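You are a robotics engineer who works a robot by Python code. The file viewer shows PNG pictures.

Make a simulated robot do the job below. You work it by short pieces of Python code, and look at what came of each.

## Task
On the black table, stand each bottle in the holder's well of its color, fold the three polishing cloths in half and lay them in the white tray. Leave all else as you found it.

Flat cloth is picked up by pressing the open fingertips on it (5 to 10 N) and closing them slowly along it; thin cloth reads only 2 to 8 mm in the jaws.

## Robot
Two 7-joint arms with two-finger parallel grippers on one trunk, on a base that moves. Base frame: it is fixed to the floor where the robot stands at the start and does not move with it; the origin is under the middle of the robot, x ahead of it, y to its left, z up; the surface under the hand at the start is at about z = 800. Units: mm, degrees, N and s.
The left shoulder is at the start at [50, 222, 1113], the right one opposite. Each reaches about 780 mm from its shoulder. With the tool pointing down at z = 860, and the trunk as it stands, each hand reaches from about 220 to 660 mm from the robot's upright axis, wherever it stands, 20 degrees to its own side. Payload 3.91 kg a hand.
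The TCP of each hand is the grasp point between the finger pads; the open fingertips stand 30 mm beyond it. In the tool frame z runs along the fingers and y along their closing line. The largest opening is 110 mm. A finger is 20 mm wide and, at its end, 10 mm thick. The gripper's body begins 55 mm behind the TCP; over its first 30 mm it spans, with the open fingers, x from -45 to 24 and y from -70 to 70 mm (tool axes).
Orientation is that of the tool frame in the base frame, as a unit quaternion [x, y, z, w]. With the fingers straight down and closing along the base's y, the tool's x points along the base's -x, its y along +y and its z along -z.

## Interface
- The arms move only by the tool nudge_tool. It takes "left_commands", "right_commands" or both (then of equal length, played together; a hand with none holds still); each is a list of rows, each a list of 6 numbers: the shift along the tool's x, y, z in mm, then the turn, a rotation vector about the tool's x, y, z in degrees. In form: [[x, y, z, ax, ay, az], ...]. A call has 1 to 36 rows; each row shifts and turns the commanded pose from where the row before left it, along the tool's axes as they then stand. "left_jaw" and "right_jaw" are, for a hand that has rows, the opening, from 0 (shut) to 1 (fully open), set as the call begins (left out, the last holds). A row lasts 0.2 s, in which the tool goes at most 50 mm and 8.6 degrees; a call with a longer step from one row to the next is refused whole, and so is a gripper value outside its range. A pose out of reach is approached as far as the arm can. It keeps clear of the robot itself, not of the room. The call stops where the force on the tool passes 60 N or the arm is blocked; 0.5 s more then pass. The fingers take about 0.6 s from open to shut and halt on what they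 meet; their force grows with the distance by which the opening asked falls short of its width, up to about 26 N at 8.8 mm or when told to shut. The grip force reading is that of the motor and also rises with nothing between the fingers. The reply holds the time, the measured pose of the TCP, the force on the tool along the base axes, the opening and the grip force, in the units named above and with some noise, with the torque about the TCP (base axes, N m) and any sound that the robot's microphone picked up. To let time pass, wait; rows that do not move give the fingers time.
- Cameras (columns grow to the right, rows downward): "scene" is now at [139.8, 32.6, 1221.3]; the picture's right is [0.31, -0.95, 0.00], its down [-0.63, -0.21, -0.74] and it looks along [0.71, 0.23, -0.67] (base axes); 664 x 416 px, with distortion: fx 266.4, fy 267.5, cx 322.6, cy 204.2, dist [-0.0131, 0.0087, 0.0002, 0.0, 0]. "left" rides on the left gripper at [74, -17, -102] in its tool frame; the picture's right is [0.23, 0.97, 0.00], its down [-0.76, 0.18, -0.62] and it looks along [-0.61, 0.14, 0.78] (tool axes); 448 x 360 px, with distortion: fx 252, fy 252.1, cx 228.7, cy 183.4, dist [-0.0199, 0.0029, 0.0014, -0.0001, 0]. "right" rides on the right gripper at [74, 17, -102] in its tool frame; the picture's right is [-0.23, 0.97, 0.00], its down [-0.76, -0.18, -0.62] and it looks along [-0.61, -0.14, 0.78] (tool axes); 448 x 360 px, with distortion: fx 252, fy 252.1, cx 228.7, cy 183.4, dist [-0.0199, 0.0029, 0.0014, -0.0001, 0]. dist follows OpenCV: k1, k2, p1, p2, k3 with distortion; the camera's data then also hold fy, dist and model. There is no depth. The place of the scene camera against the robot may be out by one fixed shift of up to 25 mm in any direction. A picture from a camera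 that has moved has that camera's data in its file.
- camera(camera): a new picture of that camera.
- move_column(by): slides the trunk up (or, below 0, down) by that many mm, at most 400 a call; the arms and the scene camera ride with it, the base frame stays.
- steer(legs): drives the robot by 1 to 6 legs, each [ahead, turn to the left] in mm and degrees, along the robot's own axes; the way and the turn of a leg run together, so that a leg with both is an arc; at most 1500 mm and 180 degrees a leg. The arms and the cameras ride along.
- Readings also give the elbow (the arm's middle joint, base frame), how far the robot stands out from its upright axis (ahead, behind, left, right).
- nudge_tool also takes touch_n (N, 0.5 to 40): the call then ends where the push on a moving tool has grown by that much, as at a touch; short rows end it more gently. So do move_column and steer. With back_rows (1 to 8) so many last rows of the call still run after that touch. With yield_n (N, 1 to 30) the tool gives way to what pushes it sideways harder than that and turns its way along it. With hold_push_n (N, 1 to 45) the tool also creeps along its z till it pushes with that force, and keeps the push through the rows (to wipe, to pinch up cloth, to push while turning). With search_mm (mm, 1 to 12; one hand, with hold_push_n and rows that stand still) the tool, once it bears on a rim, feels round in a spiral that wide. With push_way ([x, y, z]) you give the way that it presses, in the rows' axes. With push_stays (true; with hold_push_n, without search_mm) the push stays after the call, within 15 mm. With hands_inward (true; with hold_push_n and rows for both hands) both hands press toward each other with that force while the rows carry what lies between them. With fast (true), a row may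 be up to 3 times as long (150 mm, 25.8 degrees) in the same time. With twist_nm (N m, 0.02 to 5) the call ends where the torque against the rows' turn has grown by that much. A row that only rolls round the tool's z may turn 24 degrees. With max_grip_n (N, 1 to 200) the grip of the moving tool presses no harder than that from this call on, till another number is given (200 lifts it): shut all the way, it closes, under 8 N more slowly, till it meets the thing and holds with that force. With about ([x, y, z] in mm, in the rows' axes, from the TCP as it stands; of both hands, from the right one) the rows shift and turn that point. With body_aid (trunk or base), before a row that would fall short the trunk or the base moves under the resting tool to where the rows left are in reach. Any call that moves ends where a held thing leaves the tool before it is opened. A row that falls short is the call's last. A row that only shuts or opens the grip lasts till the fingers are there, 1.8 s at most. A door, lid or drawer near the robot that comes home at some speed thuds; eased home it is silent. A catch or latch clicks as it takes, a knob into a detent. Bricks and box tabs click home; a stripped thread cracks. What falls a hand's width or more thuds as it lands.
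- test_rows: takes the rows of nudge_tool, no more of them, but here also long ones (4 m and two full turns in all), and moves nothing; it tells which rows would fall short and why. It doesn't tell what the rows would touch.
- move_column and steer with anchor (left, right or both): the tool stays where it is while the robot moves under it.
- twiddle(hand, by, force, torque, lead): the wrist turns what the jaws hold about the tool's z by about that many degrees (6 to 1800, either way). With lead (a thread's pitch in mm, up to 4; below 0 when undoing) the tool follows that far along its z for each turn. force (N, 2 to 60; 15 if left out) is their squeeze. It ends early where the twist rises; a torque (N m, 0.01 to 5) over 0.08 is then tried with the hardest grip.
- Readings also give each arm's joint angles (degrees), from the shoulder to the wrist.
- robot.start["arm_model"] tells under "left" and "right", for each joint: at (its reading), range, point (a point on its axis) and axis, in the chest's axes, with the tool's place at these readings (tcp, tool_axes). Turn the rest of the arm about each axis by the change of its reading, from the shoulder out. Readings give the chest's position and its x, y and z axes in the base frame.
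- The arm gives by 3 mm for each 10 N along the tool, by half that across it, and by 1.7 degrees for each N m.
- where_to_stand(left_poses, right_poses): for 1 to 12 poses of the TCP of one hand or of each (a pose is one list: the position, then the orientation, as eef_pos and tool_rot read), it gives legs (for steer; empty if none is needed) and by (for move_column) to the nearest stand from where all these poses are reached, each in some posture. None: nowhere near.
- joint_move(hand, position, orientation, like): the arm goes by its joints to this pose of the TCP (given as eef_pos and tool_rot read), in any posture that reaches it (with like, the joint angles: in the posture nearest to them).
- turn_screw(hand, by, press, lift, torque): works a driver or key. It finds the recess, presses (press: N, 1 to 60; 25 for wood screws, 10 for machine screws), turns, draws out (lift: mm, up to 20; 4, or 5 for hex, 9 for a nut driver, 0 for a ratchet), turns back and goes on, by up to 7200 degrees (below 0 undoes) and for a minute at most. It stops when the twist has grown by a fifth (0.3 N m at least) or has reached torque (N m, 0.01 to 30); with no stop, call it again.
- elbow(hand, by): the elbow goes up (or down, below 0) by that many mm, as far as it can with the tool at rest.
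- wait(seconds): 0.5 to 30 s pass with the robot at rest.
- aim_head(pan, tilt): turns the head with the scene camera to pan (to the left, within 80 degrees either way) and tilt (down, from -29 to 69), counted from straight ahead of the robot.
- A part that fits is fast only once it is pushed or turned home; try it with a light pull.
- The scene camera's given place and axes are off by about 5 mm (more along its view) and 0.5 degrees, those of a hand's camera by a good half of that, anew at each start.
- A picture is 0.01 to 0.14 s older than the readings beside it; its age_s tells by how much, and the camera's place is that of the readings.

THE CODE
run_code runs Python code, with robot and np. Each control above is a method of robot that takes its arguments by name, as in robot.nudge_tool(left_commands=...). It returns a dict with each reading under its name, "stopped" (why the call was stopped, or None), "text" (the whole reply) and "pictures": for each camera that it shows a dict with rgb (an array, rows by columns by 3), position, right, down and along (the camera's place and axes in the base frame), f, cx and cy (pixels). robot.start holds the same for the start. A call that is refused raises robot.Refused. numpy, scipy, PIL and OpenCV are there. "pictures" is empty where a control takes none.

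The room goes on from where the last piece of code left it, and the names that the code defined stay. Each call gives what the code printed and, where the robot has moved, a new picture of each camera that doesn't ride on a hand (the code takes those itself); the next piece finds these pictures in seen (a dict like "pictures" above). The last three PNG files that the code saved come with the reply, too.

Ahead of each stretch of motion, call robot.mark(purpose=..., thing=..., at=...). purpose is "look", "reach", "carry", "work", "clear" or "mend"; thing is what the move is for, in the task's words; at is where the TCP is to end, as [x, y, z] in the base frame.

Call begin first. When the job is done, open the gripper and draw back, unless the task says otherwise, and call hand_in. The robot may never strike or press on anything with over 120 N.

Request:
begin()

```text
The code runs in /workdir/runs/start0.
time_s: 0.0
left_eef_pos: [340.6, 422.4, 987.5]
left_tool_rot: [0.001, 1.0, 0.0, -0.001]
left_force: [0.0, 0.0, 0.0]
left_wrist_torque: [0.0, 0.0, 0.0]
left_gripper_width: 110.2
left_finger_force: 0.1
left_joint angles: [-1.0, 95.7, 9.6, 112.5, 98.6, -95.8, 23.3]
left_elbow: [70.0, 518.0, 1146.0]
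right_eef_pos: [399.1, 58.9, 1072.1]
right_tool_rot: [0.0, 1.0, 0.0, 0.0]
right_force: [0.0, 0.0, 0.0]
right_wrist_torque: [0.0, 0.0, 0.0]
right_gripper_width: 110.2
right_finger_force: 0.1
right_joint angles: [110.4, 3.0, -86.7, 80.7, 109.6, -97.4, 79.6]
right_elbow: [329.0, -218.0, 1219.0]
trunk travel left (down, up): [-355.0, 127.0]
robot x, y, heading: [-2.1, -3.8, 0.0]
stands out: [440.0, 290.0, 580.0, 290.0]
chest position: [0.0, 0.0, 1113.3]
chest axes: [[1.0, 0.0, 0.0], [0.0, 1.0, 0.0], [0.0, 0.0, 1.0]]
head pan, tilt: [18.1, 41.9]
at 0 s; pictures: scene
```

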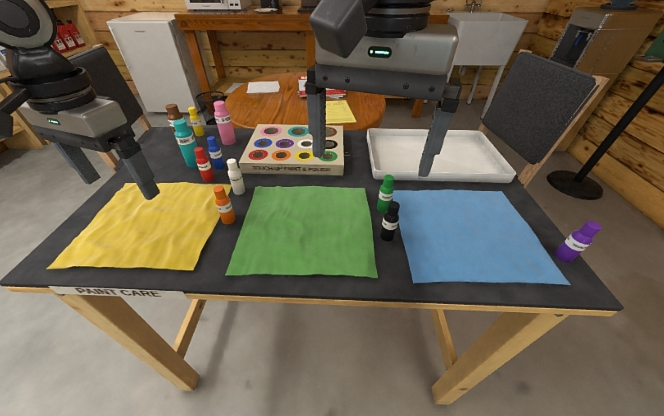

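```python
import numpy as np, cv2, json
from PIL import Image
print({k:v for k,v in robot.start.items() if k not in ('pictures','text')})
p=robot.start['pictures']['scene']
print({k:v for k,v in p.items() if k!='rgb'})
def save(img,name,scale=1,crop=None):
    a=np.asarray(img)
    if crop: a=a[crop[1]:crop[3],crop[0]:crop[2]]
    if scale!=1: a=cv2.resize(a,None,fx=scale,fy=scale,interpolation=cv2.INTER_CUBIC)
    Image.fromarray(a).save(name)
save(p['rgb'],'s0.png',2.5)
L=robot.camera(camera='left')['pictures']['left']; R=robot.camera(camera='right')['pictures']['right']
print({k:v for k,v in L.items() if k!='rgb'});print({k:v for k,v in R.items() if k!='rgb'})
save(L['rgb'],'l0.png',2.5); save(R['rgb'],'r0.png',2.5)
S0=p;L0=L;R0=R
```

```text
{'stopped': None, 'time_s': 0.0, 'left_eef_pos': [340.6, 422.4, 987.5], 'left_tool_rot': [0.001, 1.0, 0.0, -0.001], 'left_force': [0.0, 0.0, 0.0], 'left_wrist_torque': [0.0, 0.0, 0.0], 'left_gripper_width': 110.2, 'left_finger_force': 0.1, 'left_joint angles': [-1.0, 95.7, 9.6, 112.5, 98.6, -95.8, 23.3], 'left_elbow': [70.0, 518.0, 1146.0], 'right_eef_pos': [399.1, 58.9, 1072.1], 'right_tool_rot': [0.0, 1.0, 0.0, 0.0], 'right_force': [0.0, 0.0, 0.0], 'right_wrist_torque': [0.0, 0.0, 0.0], 'right_gripper_width': 110.2, 'right_finger_force': 0.1, 'right_joint angles': [110.4, 3.0, -86.7, 80.7, 109.6, -97.4, 79.6], 'right_elbow': [329.0, -218.0, 1219.0], 'trunk travel left (down, up)': [-355.0, 127.0], 'robot x, y, heading': [-2.1, -3.8, 0.0], 'stands out': [440.0, 290.0, 580.0, 290.0], 'chest position': [0.0, 0.0, 1113.3], 'chest axes': [[1.0, 0.0, 0.0], [0.0, 1.0, 0.0], [0.0, 0.0, 1.0]], 'head pan, tilt': [18.1, 41.9], 'arm_model': {'left': {'at': [-1.02, 95.68, 9.63, 112.46, 98.59, -95.79, 23.34], 'range': [[-66.0, 170.0], [-23.0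, 147.0], [-147.0, 147.0], [2.0, 144.0], [-164.0, 164.0], [-115.0, 115.0], [-172.0, 172.0]], 'point': [[50.0, 157.8, 0.0], [50.0, 222.2, 0.0], [50.2, 311.1, 8.8], [70.3, 518.0, 32.4], [162.0, 499.9, 44.6], [340.8, 422.4, 64.2], [340.8, 422.4, 9.2]], 'axis': [[0.0, -1.0, 0.0], [0.9998, 0.0, -0.0177], [-0.0018, -0.9951, -0.0989], [0.1499, 0.0975, -0.9839], [-0.913, 0.3955, -0.0999], [-0.3975, -0.9176, 0.0002], [0.001, -0.0002, 1.0]], 'slides': [False, False, False, False, False, False, False], 'tcp': [340.6, 422.4, -125.8], 'tool_axes': [[-1.0, 0.0014, 0.001], [0.0014, 1.0, 0.0002], [-0.001, 0.0002, -1.0]]}, 'right': {'at': [110.42, 2.98, -86.66, 80.69, 109.56, -97.35, 79.57], 'range': [[-66.0, 170.0], [-23.0, 147.0], [-147.0, 147.0], [2.0, 144.0], [-164.0, 164.0], [-115.0, 115.0], [-172.0, 172.0]], 'point': [[50.0, -157.8, 0.0], [50.0, -222.2, 0.0], [133.6, -226.9, 31.1], [329.1, -217.8, 105.2], [364.0, -132.1, 123.6], [399.1, 58.9, 148.7], [399.1, 58.9, 93.7]], 'axis': [[0.0, -1.0, 0.0], [0.349, 0.0, -0.9371], [0.9359, -0.052, 0.3485], [-0.3512, -0.0582, 0.9345], [0.1794, 0.9754, 0.1282], [0.9835, -0.1809, 0.0001], [0.0001, 0.0002, -1.0]], 'slides': [False, False, False, False, False, False, False], 'tcp': [399.1, 58.9, -41.3], 'tool_axes': [[-1.0, -0.0002, -0.0001], [-0.0002, 1.0, 0.0002], [0.0001, 0.0002, -1.0]]}}}
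{'position': array([ 139.8,   32.6, 1221.3]), 'right': array([ 0.3108, -0.9505,  0.    ]), 'down': array([-0.6347, -0.2076, -0.7443]), 'along': array([ 0.7075,  0.2314, -0.6678]), 'f': 266.4, 'cx': 322.6, 'cy': 204.2, 'fy': 267.5, 'dist': array([-0.0131,  0.0087,  0.0002,  0.    ,  0.    ]), 'model': 'radial', 'age_s': 0.063}
{'position': array([ 266.4,  403.6, 1090.4]), 'right': array([-0.2252,  0.9743,  0.0013]), 'down': array([0.7622, 0.1753, 0.6231]), 'along': array([ 0.6069,  0.1414, -0.7821]), 'f': 252.0, 'cx': 228.7, 'cy': 183.4, 'fy': 252.1, 'dist': array([-0.0199,  0.0029,  0.0014, -0.0001,  0.    ]), 'model': 'radial', 'age_s': 0.083}
{'position': array([ 325.3,   76.5, 1174.6]), 'right': array([0.2276, 0.9738, 0.0016]), 'down': array([ 0.7611, -0.179 ,  0.6234]), 'along': array([ 0.6073, -0.1406, -0.7819]), 'f': 252.0, 'cx': 228.7, 'cy': 183.4, 'fy': 252.1, 'dist': array([-0.0199,  0.0029,  0.0014, -0.0001,  0.    ]), 'model': 'radial', 'age_s': 0.066}
at 0 s; pictures: s0.png, l0.png, r0.png
```

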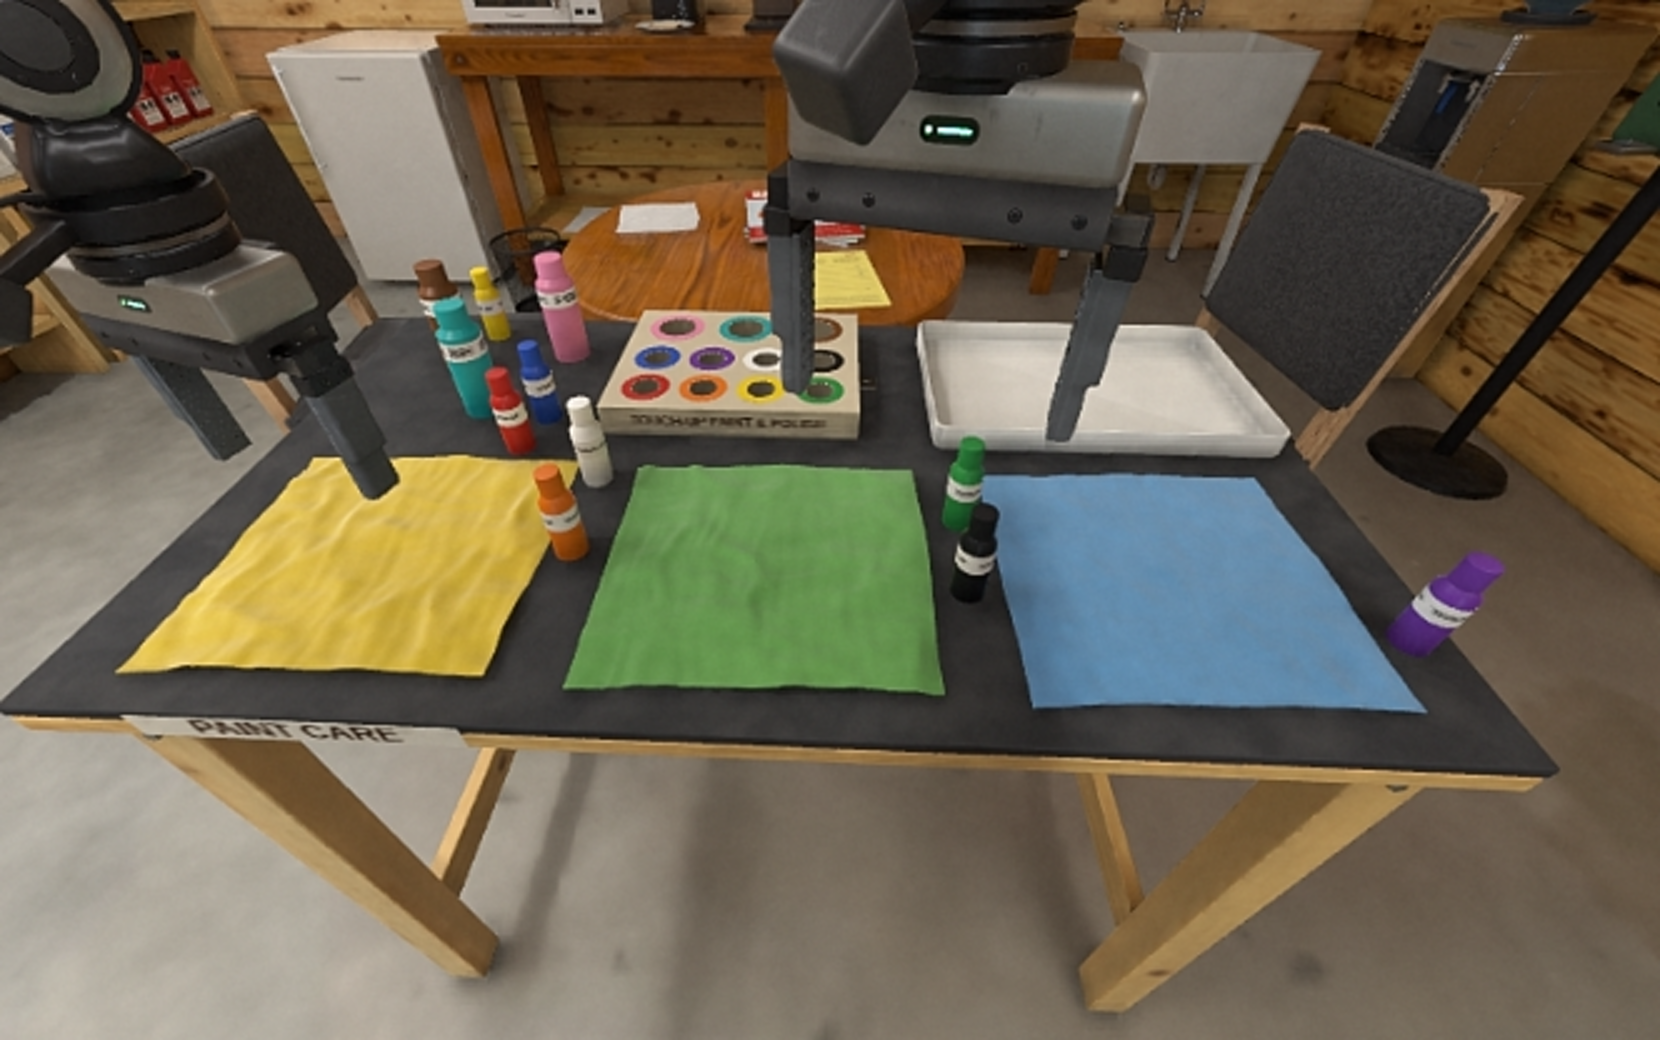

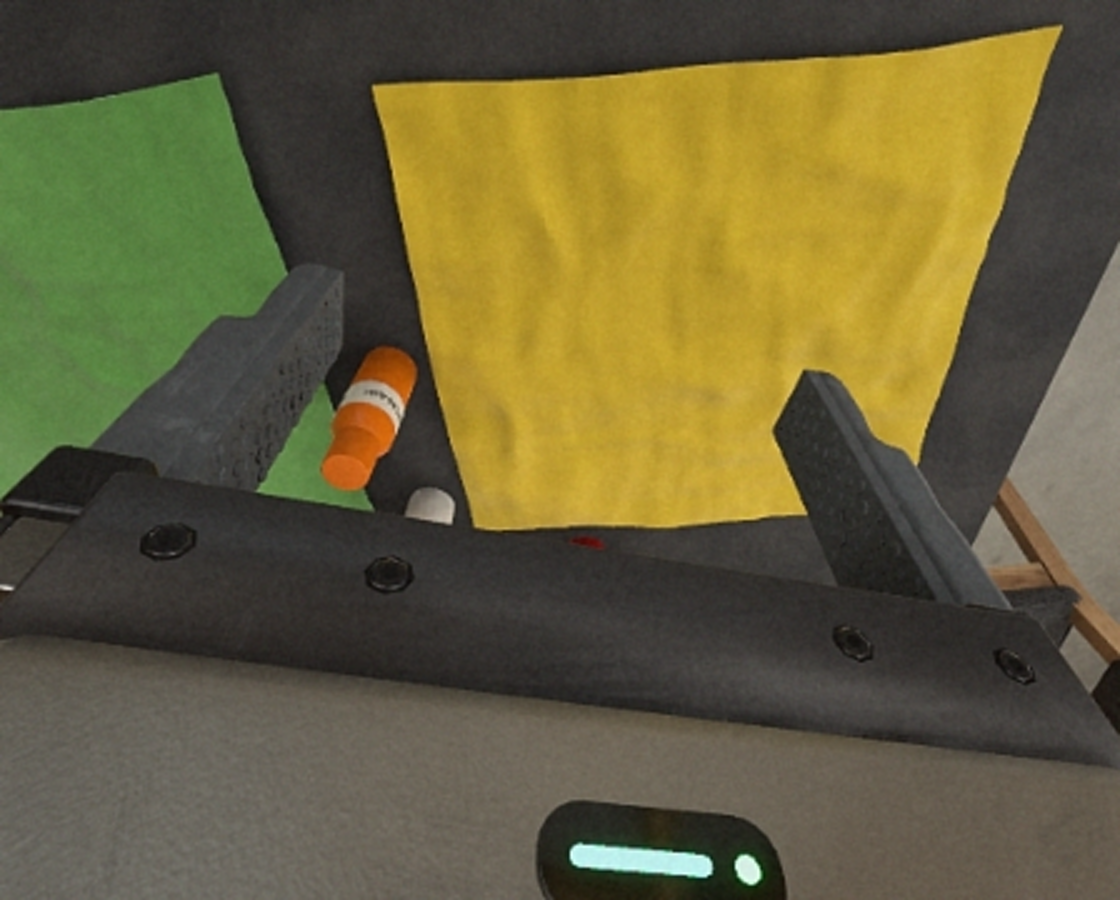

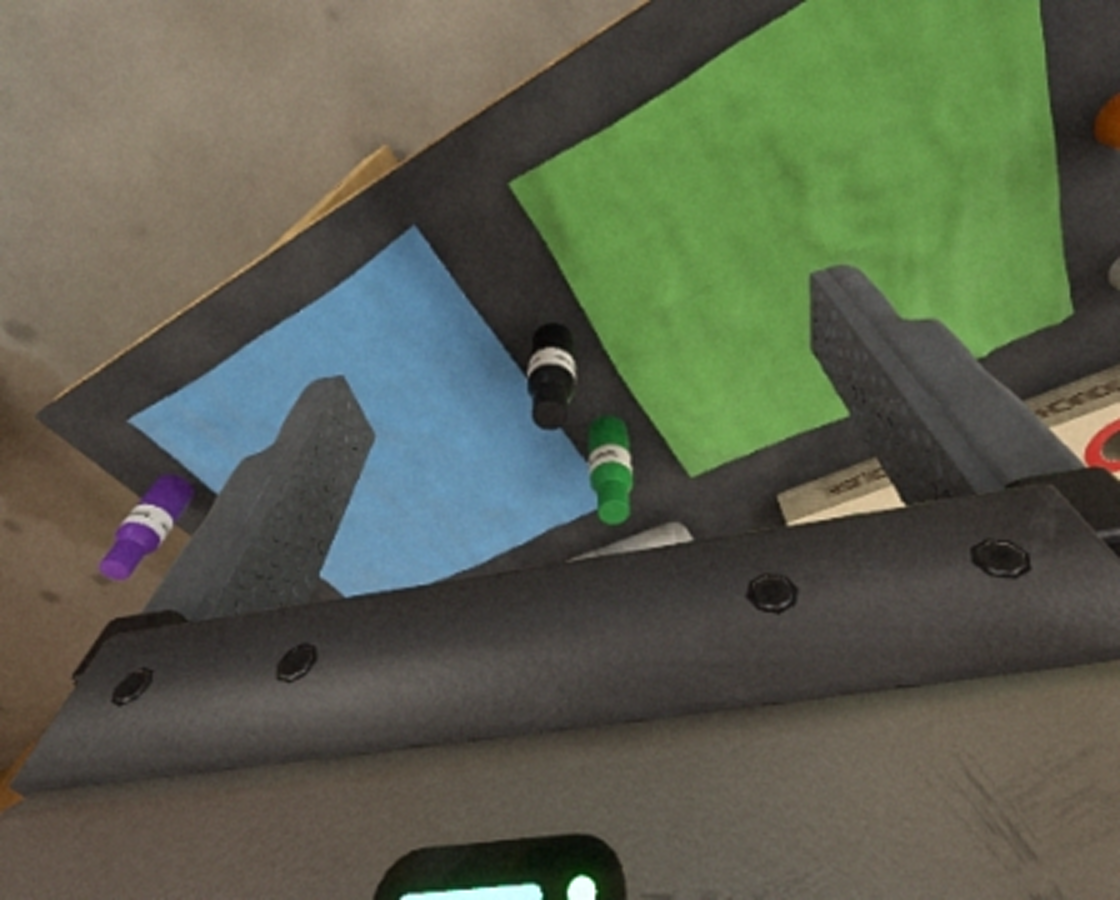

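```python
def Kmat(c): return np.array([[c['f'],0,c['cx']],[0,c.get('fy',c['f']),c['cy']],[0,0,1.]])
def Rm(c): return np.array([c['right'],c['down'],c['along']],float)
def ray(c,u,v):
    pt=cv2.undistortPoints(np.array([[[u,v]]],float),Kmat(c),np.array(c['dist'],float))[0,0]
    d=Rm(c).T@np.array([pt[0],pt[1],1.]); return d/np.linalg.norm(d)
def onz(c,u,v,z=800):
    d=ray(c,u,v); p=np.array(c['position'],float); return p+d*(z-p[2])/d[2]
def proj(c,P):
    P=np.atleast_2d(np.array(P,float)); X=(P-np.array(c['position']))@Rm(c).T
    x=X[:,0]/X[:,2]; y=X[:,1]/X[:,2]; k1,k2,p1,p2,k3=c['dist']; r2=x*x+y*y
    f=1+k1*r2+k2*r2**2+k3*r2**3
    xd=x*f+2*p1*x*y+p2*(r2+2*x*x); yd=y*f+p1*(r2+2*y*y)+2*p2*x*y
    uv=np.stack([c['f']*xd+c['cx'],c.get('fy',c['f'])*yd+c['cy']],1); uv[X[:,2]<=0]=-1e4
    return uv
def ortho(c,z,x0,x1,y0,y1,s=1.0,grid=50):
    xs=np.arange(x1,x0,-1/s); ys=np.arange(y1,y0,-1/s)
    Y,X=np.meshgrid(ys,xs); P=np.stack([X.ravel(),Y.ravel(),np.full(X.size,z)],1)
    uv=proj(c,P).astype(np.float32)
    im=cv2.remap(np.ascontiguousarray(c['rgb']),uv[:,0].reshape(X.shape),uv[:,1].reshape(X.shape),cv2.INTER_CUBIC)
    if grid:
        for x in np.arange(np.ceil(x0/grid)*grid,x1,grid):
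            r=int((x1-x)*s); ov=im.copy(); cv2.line(ov,(0,r),(im.shape[1],r),(255,255,255),1); im=cv2.addWeighted(ov,.3,im,.7,0); cv2.putText(im,str(int(x)),(2,r-2),0,.4,(255,255,0),1)
        for y in np.arange(np.ceil(y0/grid)*grid,y1,grid):
            r=int((y1-y)*s); ov=im.copy(); cv2.line(ov,(r,0),(r,im.shape[0]),(255,255,255),1); im=cv2.addWeighted(ov,.3,im,.7,0); cv2.putText(im,str(int(y)),(r+2,12),0,.4,(255,255,0),1)
    return im
save(ortho(S0,800,50,1100,-450,950,1.1),'o.png')
save(S0['rgb'],'z1.png',8,(225,110,385,200))
save(S0['rgb'],'z2.png',8,(150,90,270,235))
```

```text
at 0 s; pictures: o.png, z1.png, z2.png
```

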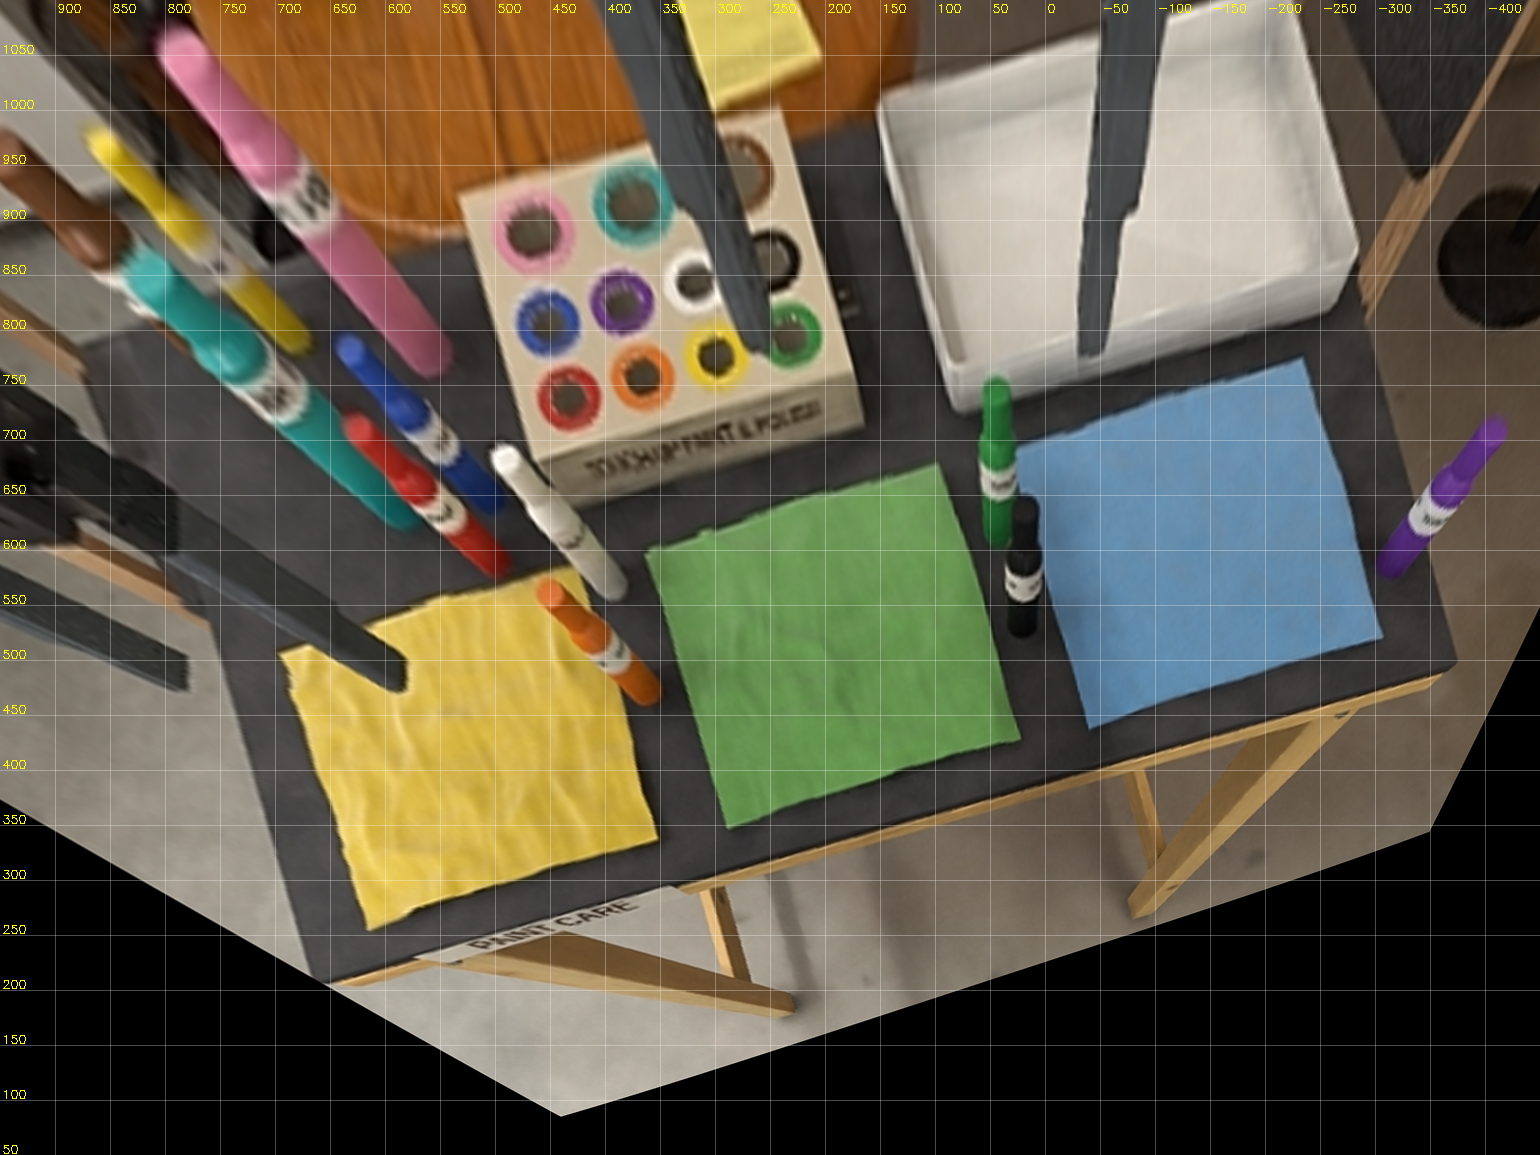

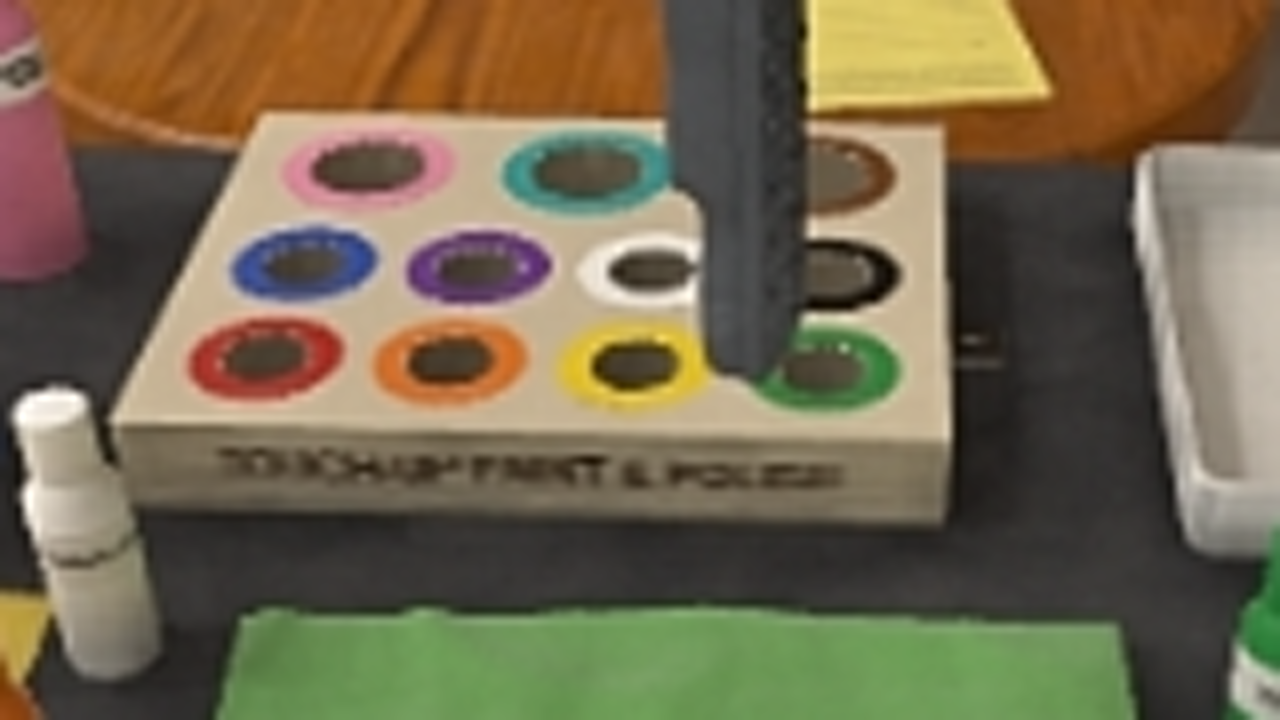

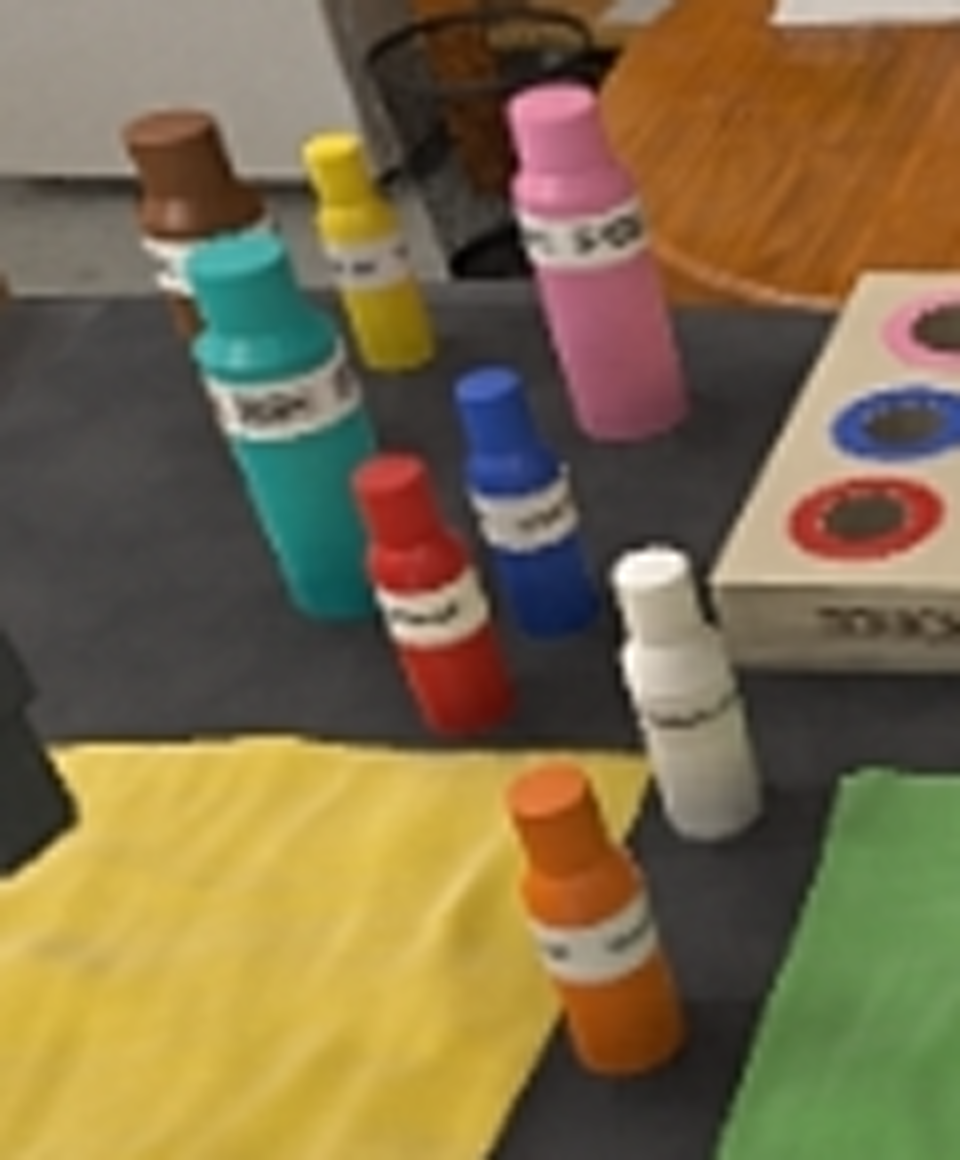

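```python
from scipy.spatial.transform import Rotation as Rot
def patches(items,name,r=10,s=12,cols=6):
    tiles=[]
    for lab,c,u,v in items:
        u0=int(round(u))-r; v0=int(round(v))-r
        a=cv2.copyMakeBorder(c['rgb'],50,50,50,50,cv2.BORDER_CONSTANT)[v0+50:v0+2*r+51,u0+50:u0+2*r+51]
        a=cv2.resize(a,None,fx=s,fy=s,interpolation=cv2.INTER_CUBIC)
        x=(u-u0+.5)*s; y=(v-v0+.5)*s
        cv2.drawMarker(a,(int(x),int(y)),(255,0,0),cv2.MARKER_CROSS,s,1)
        cv2.putText(a,'%s %.1f,%.1f'%(lab,u,v),(2,12),0,.42,(255,255,255),1)
        tiles.append(cv2.copyMakeBorder(a,1,1,1,1,cv2.BORDER_CONSTANT))
    while len(tiles)%cols: tiles.append(np.zeros_like(tiles[0]))
    Image.fromarray(np.vstack([np.hstack(tiles[i:i+cols]) for i in range(0,len(tiles),cols)])).save(name)
e=lambda U,V,s=2.5:((U+.5)/s-.5,(V+.5)/s-.5)
obs0={
'yFL':{'S':e(117,671),'L':e(1062,25)},'yFR':{'S':e(484,675),'L':e(372,85)},'yBR':{'S':e(578,461),'L':e(474,529)},
'gFL':{'S':e(564,687),'L':e(218,72)},'gFR':{'S':e(944,695),'R':e(508,183)},'gBR':{'S':e(912,470),'R':e(693,477)},'gBL':{'S':e(638,466),'R':e(1073,313)},
'bFL':{'S':e(1033,709),'R':e(415,225)},'bFR':{'S':e(1426,712),'R':e(127,419)},'tFR':{'S':e(1558,770),'R':e(37,412)},
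'orangeT':{'S':e(546,473),'L':e(344,471)},'blackT':{'S':e(985,513),'R':e(549,414)},'greenT':{'S':e(973,444),'R':e(614,511)},'purpleT':{'S':e(1484,565),'R':e(115,568)},
'hFRtop':{'S':e(859,413),'R':e(787,526)},'hFRbot':{'S':e(858,438),'R':e(778,494)}}
cams={'S':S0,'L':L0,'R':R0}
patches([(k+c,cams[c],*uv) for k,o in obs0.items() for c,uv in o.items()],'p.png')
T=[]
for h in('left','right'):
    P=np.array(robot.start[h+'_eef_pos']);Rt=Rot.from_quat(robot.start[h+'_tool_rot']).as_matrix()
    for sy in(-1,1):
        pts=np.array([P+Rt@np.array([x,sy*y,30]) for x,y in[(-10,55),(10,55),(10,65),(-10,65)]])
        T.append(proj(S0,pts))
im=cv2.resize(S0['rgb'],None,fx=6,fy=6,interpolation=cv2.INTER_CUBIC)
for t in T: cv2.polylines(im,[((t+.5)*6).astype(np.int32)],True,(255,0,0),1)
Image.fromarray(np.hstack([im[130*6:215*6,60*6:180*6],im[120*6:205*6,295*6:460*6]])).save('f.png')
```

```text
at 0 s; pictures: p.png, f.png
```

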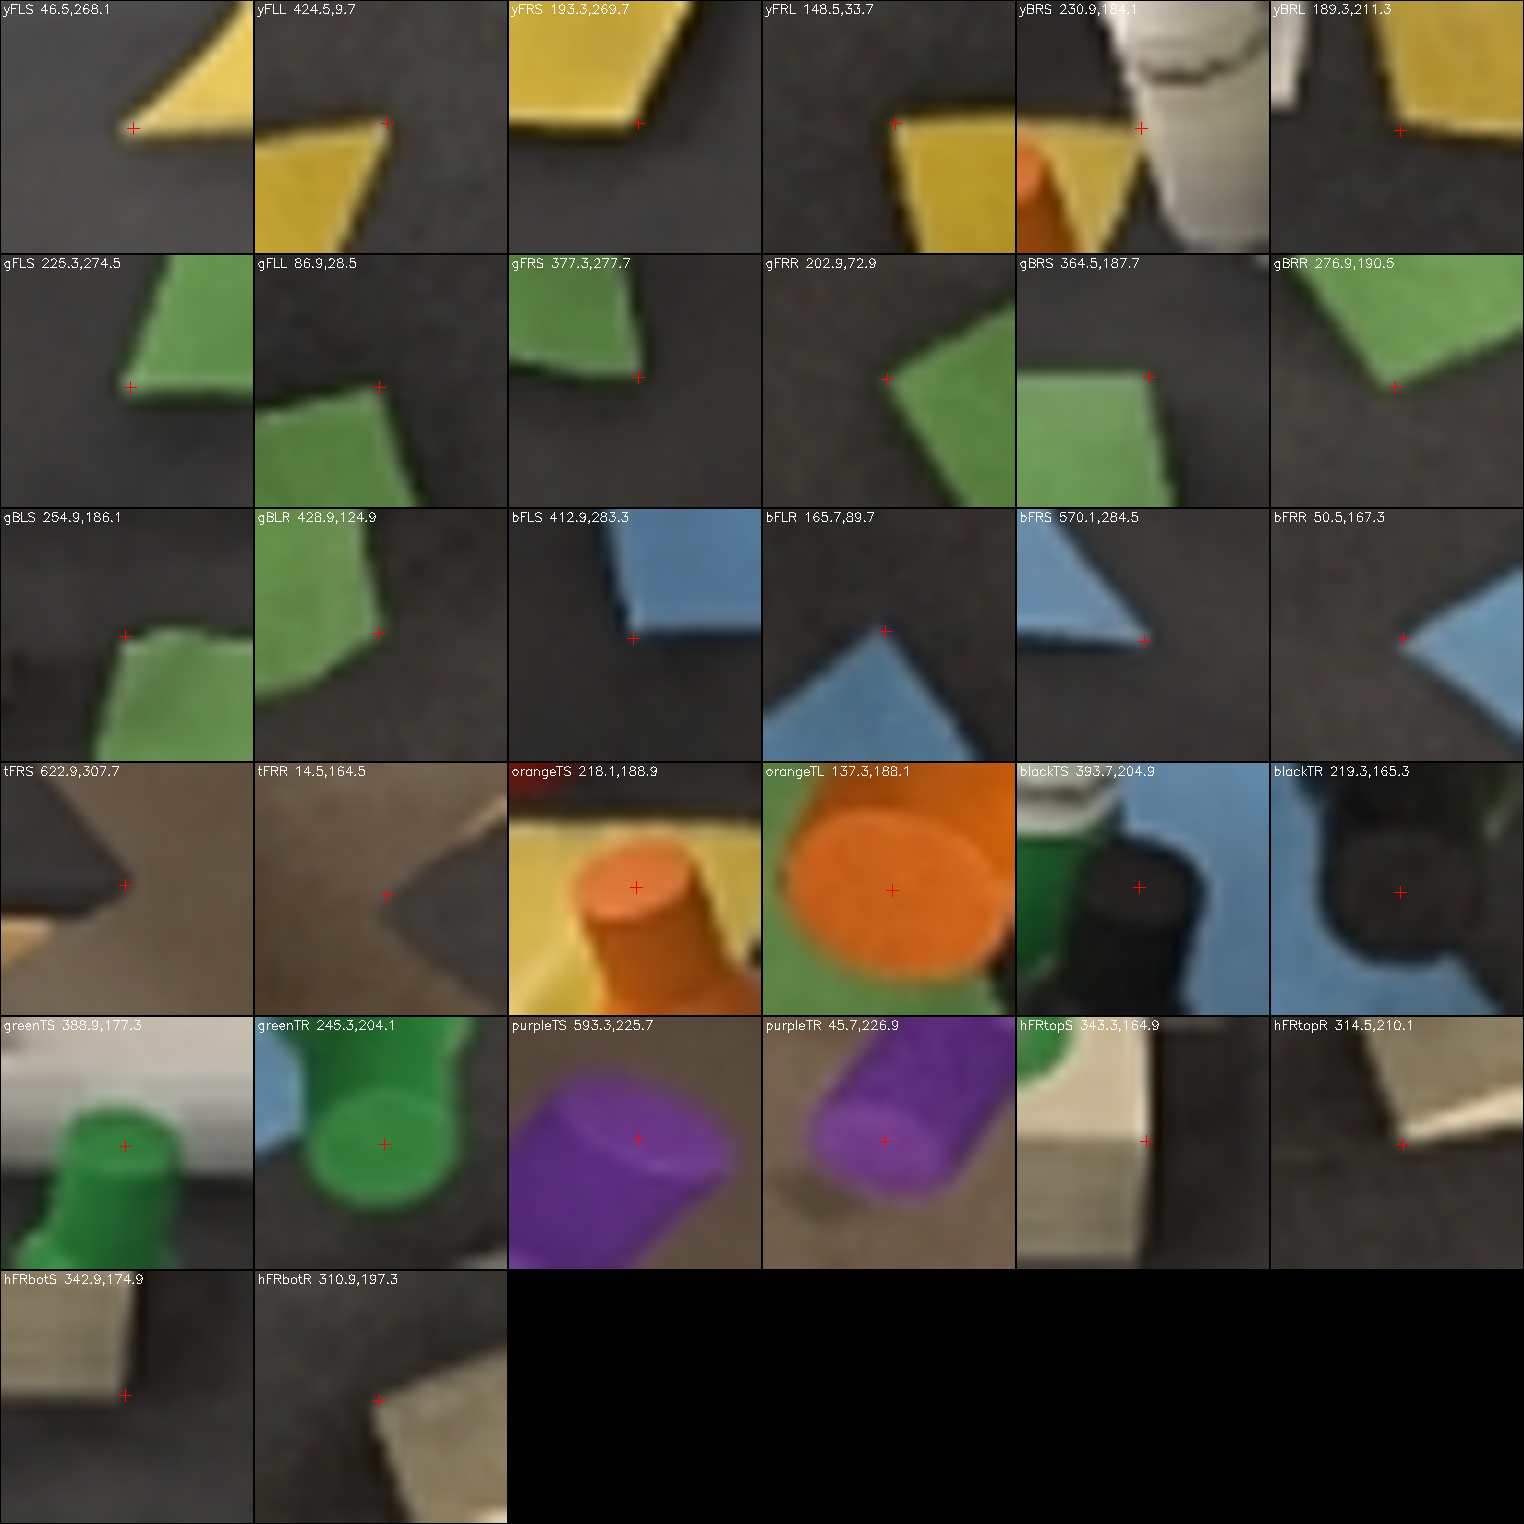

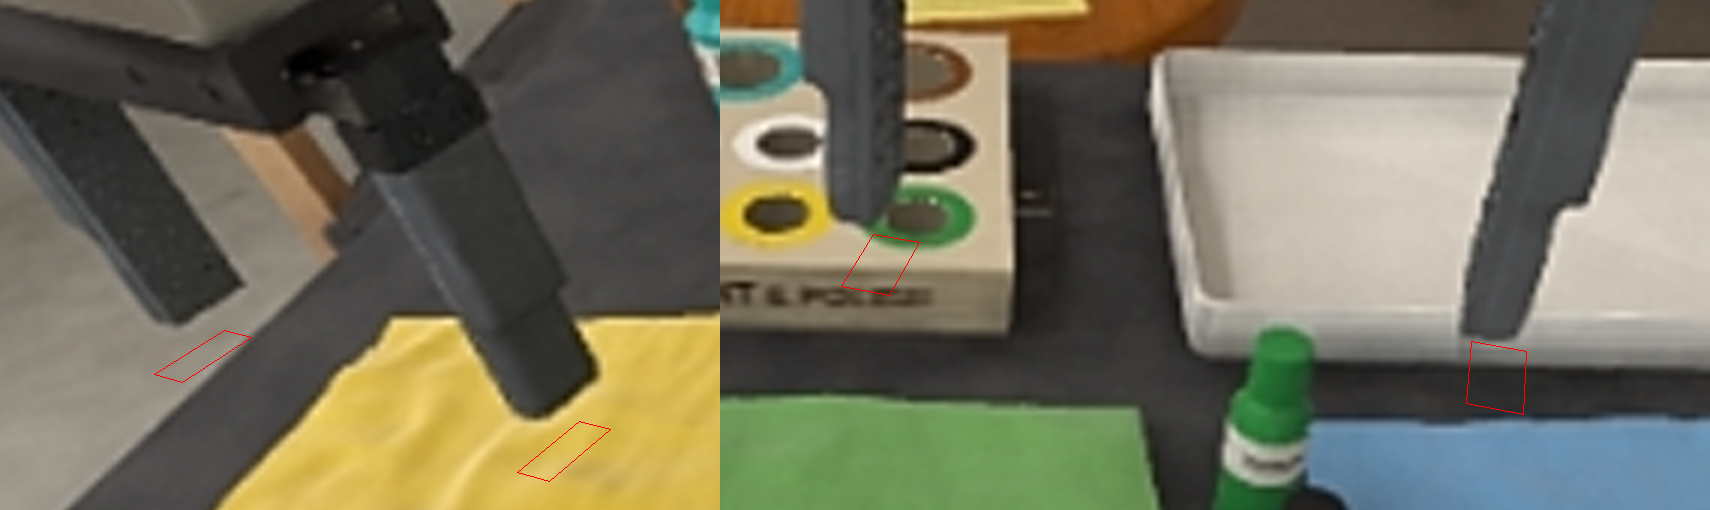

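```python
from scipy.optimize import least_squares
PICS={'S0':('scene',S0),'L0':('left',L0),'R0':('right',R0)}
OBS=[]  # (point name, pic name, u, v, sigma)
for k,o in obs0.items():
    for c,uv in o.items(): OBS.append([k,c+'0',uv[0],uv[1],0.6])
def fix(k,p,u,v):
    for o in OBS:
        if o[0]==k and o[1]==p: o[2]=u;o[3]=v
fix('yFL','S0',45.2,268.4);fix('gFL','S0',224.4,275.0);fix('tFR','S0',623.4,308.0);fix('tFR','R0',13.6,166.0);fix('orangeT','S0',218.0,188.5);fix('orangeT','L0',137.6,188.4);fix('purpleT','S0',593.7,224.8);fix('purpleT','R0',44.7,227.7);fix('blackT','R0',220,165.8);fix('bFL','S0',412.9,282.9);fix('bFR','R0',50.3,167.8);fix('gBR','R0',276.4,190.8)
KNOWN={}
def tipP(h,y,x=10,rd=robot.start):
    return np.array(rd[h+'_eef_pos'])+Rot.from_quat(rd[h+'_tool_rot']).as_matrix()@np.array([x,y,30])
f1=lambda U,V:(60+(U+.5)/6-.5,130+(V+.5)/6-.5); f2=lambda U,V:(295+(U-720+.5)/6-.5,120+(V+.5)/6-.5)
for n,P,uv in [('f1',tipP('left',60),f1(168,323)),('f2',tipP('left',-60),f1(528,417)),('f3',tipP('right',60),f2(857,223)),('f4',tipP('right',-60),f2(1488,337))]:
    KNOWN[n]=(P,1.2); OBS.append([n,'S0',uv[0],uv[1],0.8])
PLANE=set(['yFL','yFR','yBR','gFL','gFR','gBR','gBL','bFL','bFR'])
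CAL={'scene':np.zeros(9),'left':np.zeros(6),'right':np.zeros(6)}
def corr(kind,c,cal=None):
    q=(cal or CAL)[kind]; R=Rm(c); d=dict(c)
    d['position']=np.array(c['position'],float)+R.T@q[:3]
    if kind=='scene':
        hd=np.radians(c.get('heading',0)); d['position']=d['position']+Rot.from_rotvec([0,0,hd]).apply(q[6:9])
    R2=Rot.from_rotvec(np.radians(q[3:6])).as_matrix()@R
    d['right'],d['down'],d['along']=R2; return d
def C(n): return corr(*PICS[n])
def tri(lst):
    A=np.zeros((3,3));b=np.zeros(3)
    for c,u,v in lst:
        d=ray(c,u,v);M=np.eye(3)-np.outer(d,d);A+=M;b+=M@np.array(c['position'])
    return np.linalg.solve(A+1e-9*np.eye(3),b)
names=sorted(set(o[0] for o in OBS))
X0=np.array([KNOWN[n][0] if n in KNOWN else tri([(C(o[1]),o[2],o[3]) for o in OBS if o[0]==n]) for n in names])
def res(x):
    cal={'scene':x[:9],'left':x[9:15],'right':x[15:21]}; zt=x[21]; X=dict(zip(names,x[22:].reshape(-1,3)))
    cc={n:corr(k,c,cal) for n,(k,c) in PICS.items()}; r=[]
    for n,p,u,v,s in OBS: r+=list((proj(cc[p],X[n])[0]-[u,v])/s)
    for n,(P,s) in KNOWN.items(): r+=list((X[n]-P)/s)
    for n in PLANE: r.append((X[n][2]-zt)/1.)
    r+=list(x[:9]/[3,3,5,.35,.35,.35,12,12,12])+list(x[9:15]/[1.7,1.7,2.5,.2,.2,.2])+list(x[15:21]/[1.7,1.7,2.5,.2,.2,.2])
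    return np.array(r)
sol=least_squares(res,np.r_[np.zeros(21),800,X0.ravel()])
np.set_printoptions(precision=1,suppress=True,linewidth=150)
x=sol.x;CAL={'scene':x[:9],'left':x[9:15],'right':x[15:21]};print({k:np.round(v,2).tolist() for k,v in CAL.items()},x[21],sol.cost)
for n,P in zip(names,x[22:].reshape(-1,3)):print(n,P)
print(np.round(sol.fun[:2*len(OBS)],1))
```

```text
{'scene': [0.17, 0.69, 0.24, 0.23, 0.25, 0.23, -5.19, -4.55, -9.16], 'left': [0.57, 0.83, -1.07, 0.02, -0.13, 0.08], 'right': [-0.71, -0.14, -1.21, 0.0, 0.18, -0.11]} 804.3008087912186 5.20016176186357
bFL [420.6 -41.2 804.1]
bFR [ 502.  -297.7  804.3]
blackT [516.1  18.2 885.1]
f1 [330.9 482.1 957.1]
f2 [330.5 362.3 957.5]
f3 [ 389.   119.1 1042.1]
f4 [ 389.1   -0.8 1042.1]
gBL [569.6 348.8 804.4]
gBR [651.2  92.7 804.2]
gFL [330.3 276.  804.3]
gFR [411.1  18.6 804.2]
greenT [593.8  38.7 887.8]
hFRbot [682.5 156.6 806. ]
hFRtop [697.9 158.8 826.3]
orangeT [454.  349.3 886.4]
purpleT [ 567.9 -305.2  888.7]
tFR [ 485.9 -369.3  797.3]
yBR [558.8 408.8 804.6]
yFL [240.  590.8 804.3]
yFR [321.7 335.6 804.2]
[ 0.3 -0.2  0.2 -0.1 -0.4  0.3 -0.2  0.2  0.5  0.4  0.3  0.  -0.1  0.1 -0.1  0.1  0.4 -0.2  0.3 -0.3 -0.4 -0.3 -0.4 -0.  -0.2  0.7  0.1  0.4  0.2
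 -0.5 -0.  -0.4  0.1 -0.   0.1 -0.1 -0.2  0.2 -0.2  0.3  0.  -0.   0.  -0.   0.2 -0.1  0.1 -0.1 -0.2  0.1 -0.1  0.1 -0.1  0.1 -0.   0.1  0.4  0.
  0.3 -0.1 -0.8 -0.  -0.5  0.2 -0.3 -0.3 -0.1 -0.   0.1 -0.   0.2  0.1]
at 0 s; pictures: none, as the robot has not moved
```

```python
S=C('S0')
z2=lambda U,V:(150+(U+.5)/8-.5,90+(V+.5)/8-.5); z1=lambda U,V:(225+(U+.5)/8-.5,110+(V+.5)/8-.5)
tops={'brown':z2(168,130),'yellow':z2(333,150),'pink':z2(553,106),'teal':z2(236,256),'blue':z2(489,386),'red':z2(391,476),'white':z2(651,570),'orange':z2(548,790),'black':(393.7,204.9),'green':(388.9,177.3),'purple':(593.7,224.8)}
bots={'yellow':z2(398,370),'pink':z2(630,440),'teal':z2(345,620),'blue':z2(555,637),'red':z2(472,734),'white':z2(712,839),'orange':z2(628,1076)}
for k,uv in bots.items():
    P=onz(S,*uv,801); d=P[:2]-S['position'][:2]; d/=np.linalg.norm(d); r=20 if k in('pink','teal') else 14.5
    c=P[:2]+d*r; dt=ray(S,*tops[k]); t=((c-S['position'][:2])@dt[:2])/(dt[:2]@dt[:2]); print(k,c,S['position']+t*dt)
print('holder bottom',onz(S,*z1(945,527),801),onz(S,*z1(160,513),801))
for z in(830,835,840):
    print(z,[onz(S,*z1(*q),z) for q in[(950,441),(110,422),(265,112),(945,126)]])
for k,q in dict(FL=(3,712),FR=(1558,770),BL=(378,318)).items(): print(k,onz(S,*e(*q),801))
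print('tray',[onz(S,*e(*q),801) for q in[(935,449),(1281,458)]])
for z in(820,830):print([onz(S,*e(*q),z) for q in[(931,425),(1292,432),(1200,325),(919,320)]])
def qdown(yaw,tilt=0):
    return (Rot.from_euler('z',yaw,degrees=True)*Rot.from_euler('y',-tilt,degrees=True)*Rot.from_quat([0,1,0,0])).as_quat()
for poses in ([[800,430,890]],[[850,260,890]],[[700,400,890],[750,230,890]]):
    for tilt in(0,30,45):
        r=robot.where_to_stand(left_poses=[list(map(float,p))+qdown(16,tilt).tolist() for p in poses]); print(poses,tilt,r['text'])
```

```text
yellow [759.3 661.1] [761.5 659.  884.9]
pink [745.7 543.4] [748.  540.6 921.1]
teal [608.5 569.5] [615.  563.7 921.2]
blue [619.8 490.4] [622.2 487.8 885.9]
red [565.  484.4] [567.1 482.4 885.6]
white [545.1 382.9] [547.2 380.4 885.9]
orange [452.  352.6] [454.7 349.8 886.1]
holder bottom [687.1 157.  801. ] [613. 404. 801.]
830 [array([693.3, 158.5, 830. ]), array([618.1, 419. , 830. ]), array([833.1, 480.6, 830. ]), array([907.2, 218.4, 830. ])]
835 [array([685.9, 156.8, 835. ]), array([611.7, 413.8, 835. ]), array([824. , 474.7, 835. ]), array([897.1, 215.9, 835. ])]
840 [array([678.6, 155.1, 840. ]), array([605.4, 408.7, 840. ]), array([814.8, 468.8, 840. ]), array([887. , 213.4, 840. ])]
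FL [194.6 632.5 801. ]
FR [ 483.5 -365.6  801. ]
BL [750.2 848.2 801. ]
tray [array([696.2,  77.2, 801. ]), array([ 792.8, -258.3,  801. ])]
[array([709.3,  86.1, 820. ]), array([ 813.9, -263.7,  820. ]), array([1037.6, -198.3,  820. ]), array([936.3, 144. , 820. ])]
[array([694.6,  84.7, 830. ]), array([ 796.5, -256.3,  830. ]), array([1014.6, -192.6,  830. ]), array([915.8, 141.1, 830. ])]
[[800, 430, 890]] 0 legs: [[0.0, 33.7], [270.4, 0.0], [0.0, -63.7]]
by: -200.0
[[800, 430, 890]] 30 legs: [[0.0, 26.6], [167.7, 0.0], [0.0, -41.6]]
by: 0.0
[[800, 430, 890]] 45 legs: [[150.0, 0.0], [0.0, -15.0]]
by: 0.0
[[850, 260, 890]] 0 legs: [[0.0, 18.4], [237.2, 0.0], [0.0, -78.4]]
by: -200.0
[[850, 260, 890]] 30 legs: [[150.0, 0.0], [0.0, -30.0]]
by: 0.0
[[850, 260, 890]] 45 legs: [[0.0, -18.4], [237.2, 0.0], [0.0, 18.4]]
by: 0.0
[[700, 400, 890], [750, 230, 890]] 0 legs: [[150.0, 0.0], [0.0, -30.0]]
by: 0.0
[[700, 400, 890], [750, 230, 890]] 30 legs: [[150.0, 0.0]]
by: 0.0
[[700, 400, 890], [750, 230, 890]] 45 legs: [[150.0, 0.0]]
by: 0.0
at 0 s; pictures: scene
```

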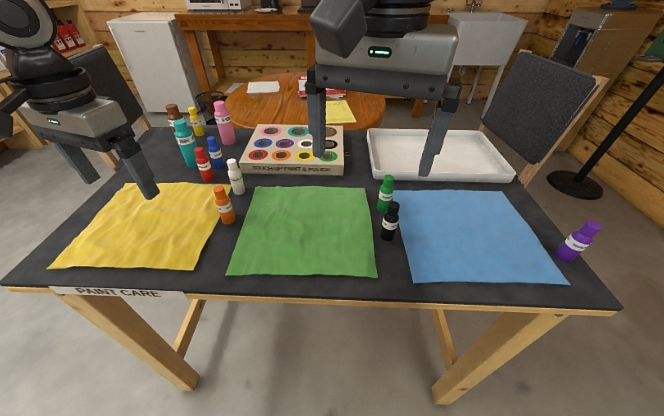

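```python
TH=16.1; nA=np.array([np.cos(np.radians(TH)),np.sin(np.radians(TH))]); nB=np.array([-nA[1],nA[0]])
def ab(P): P=np.array(P,float); return np.r_[P[:2]@nA,P[:2]@nB,P[2:]]
def xy(a,b,z=None): p=a*nA+b*nB; return p if z is None else np.r_[p,z]
def legs_end(legs,x=-2.1,y=-3.8,h=0.):
    for d,t in legs:
        if abs(t)<1e-6: x+=d*np.cos(np.radians(h)); y+=d*np.sin(np.radians(h))
        else:
            r=d/np.radians(t); x+=r*(np.sin(np.radians(h+t))-np.sin(np.radians(h))); y-=r*(np.cos(np.radians(h+t))-np.cos(np.radians(h))); h+=t
    return x,y,h
import time
t0=time.time()
for b in(-290,34,360):
  for a in(750,800,850,900,950,1000):
    lp=list(xy(a,b+115,860))+qdown(TH).tolist(); rp=list(xy(a,b-115,860))+qdown(TH).tolist()
    r=robot.where_to_stand(left_poses=[lp],right_poses=[rp])
    if r.get('legs') is None: print(a,b,r['text']); continue
    x_,y_,h_=legs_end(r['legs']); print(a,b,'->',ab([x_,y_]),round(h_-TH,1),r['by'],round(time.time()-t0,1))
```

```text
750 -290 -> [ 550.6 -787.9] 43.9 -100.0 0.2
800 -290 -> [ 623.6 -808. ] 43.9 -100.0 0.3
850 -290 -> [ 623.6 -808. ] 43.9 -100.0 0.5
900 -290 legs: None
by: None
950 -290 legs: None
by: None
1000 -290 legs: None
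by: None
750 34 -> [233.9   6.5] -1.1 0.0 1.1
800 34 -> [275.5 150.7] -16.1 -200.0 1.3
850 34 legs: None
by: None
900 34 legs: None
by: None
950 34 legs: None
by: None
1000 34 legs: None
by: None
750 360 -> [275.5 150.7] 13.9 -200.0 2.1
800 360 -> [275.5 150.7] 13.9 -200.0 2.2
850 360 -> [720.5 881. ] -46.1 0.0 2.4
900 360 -> [793.  859.6] -46.1 0.0 2.6
950 360 -> [793.  859.6] -46.1 0.0 2.7
1000 360 legs: None
by: None
at 0 s; pictures: scene
```

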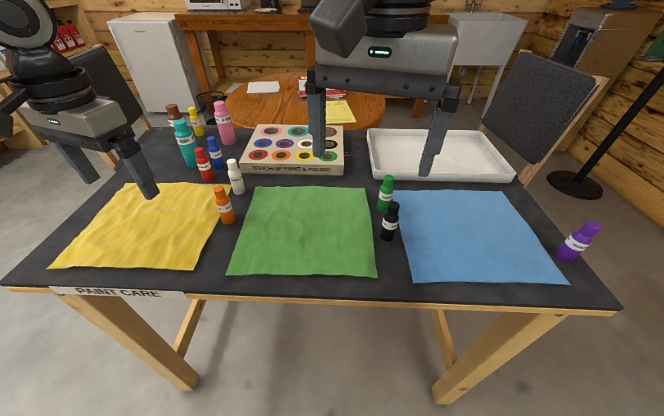

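```python
rng=np.random.default_rng(0); stands={}
t0=time.time()
for i in range(260):
    if time.time()-t0>50: break
    a=rng.uniform(740,980); b=rng.uniform(-450,480); h=['left','right'][i%2]
    pose=list(xy(a,b,rng.uniform(840,950)))+qdown(TH+rng.uniform(-30,30),rng.choice([0,20,40])).tolist()
    r=robot.where_to_stand(**{h+'_poses':[pose]})
    if r.get('legs') is None: continue
    x_,y_,h_=legs_end(r['legs']); k=tuple(np.round(ab([x_,y_])).tolist()); stands.setdefault(k,set()).add((round(h_-TH),r['by']))
for k in sorted(stands):
    if k[0]<400: print(k,sorted(stands[k]))
print(r.keys(), robot.camera(camera='scene')['text'])
```

```text
(69.0, -24.0) [(-16, 0.0)]
(79.0, -261.0) [(-46, 0.0)]
(80.0, 285.0) [(44, 0.0)]
(90.0, 48.0) [(-16, 0.0)]
(99.0, -189.0) [(-76, -100.0), (-76, 0.0), (-46, -100.0)]
(120.0, -117.0) [(-76, 0.0), (-46, 0.0), (-16, 0.0)]
(131.0, 192.0) [(44, 0.0), (74, 0.0)]
(141.0, -45.0) [(-76, 0.0), (-46, 0.0), (-16, -100.0), (-16, 0.0), (-1, 0.0), (44, 0.0)]
(152.0, 264.0) [(14, -100.0), (14, 0.0), (44, 0.0), (74, 0.0)]
(162.0, 27.0) [(-76, 0.0), (-46, 0.0), (-31, 0.0), (-16, 0.0), (44, 0.0)]
(183.0, 99.0) [(-16, 0.0), (-1, 0.0), (14, -100.0), (14, 0.0)]
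(192.0, -137.0) [(-76, -200.0), (-46, -200.0), (-16, -100.0), (-16, 0.0), (14, -100.0), (14, 0.0), (44, -200.0), (74, -200.0)]
(203.0, 171.0) [(-16, 0.0), (-1, 0.0), (14, 0.0)]
(213.0, -65.0) [(-76, -200.0), (-46, -200.0), (-31, -200.0), (-1, 0.0), (44, -200.0)]
(234.0, 6.0) [(-76, -200.0), (-46, -200.0), (-16, -200.0), (-1, -100.0), (-1, 0.0), (14, -200.0), (44, -200.0)]
(242.0, -776.0) [(-16, 0.0)]
(255.0, 79.0) [(-76, -200.0), (-46, -200.0), (-31, -200.0), (-16, -200.0), (44, -200.0), (74, -200.0)]
(276.0, 151.0) [(-31, -200.0), (-16, -200.0), (14, -200.0)]
(314.0, -797.0) [(-16, 0.0)]
(386.0, -818.0) [(-16, 0.0)]
dict_keys(['stopped', 'text', 'legs', 'by', 'pictures']) taken
at 0 s; pictures: scene
```

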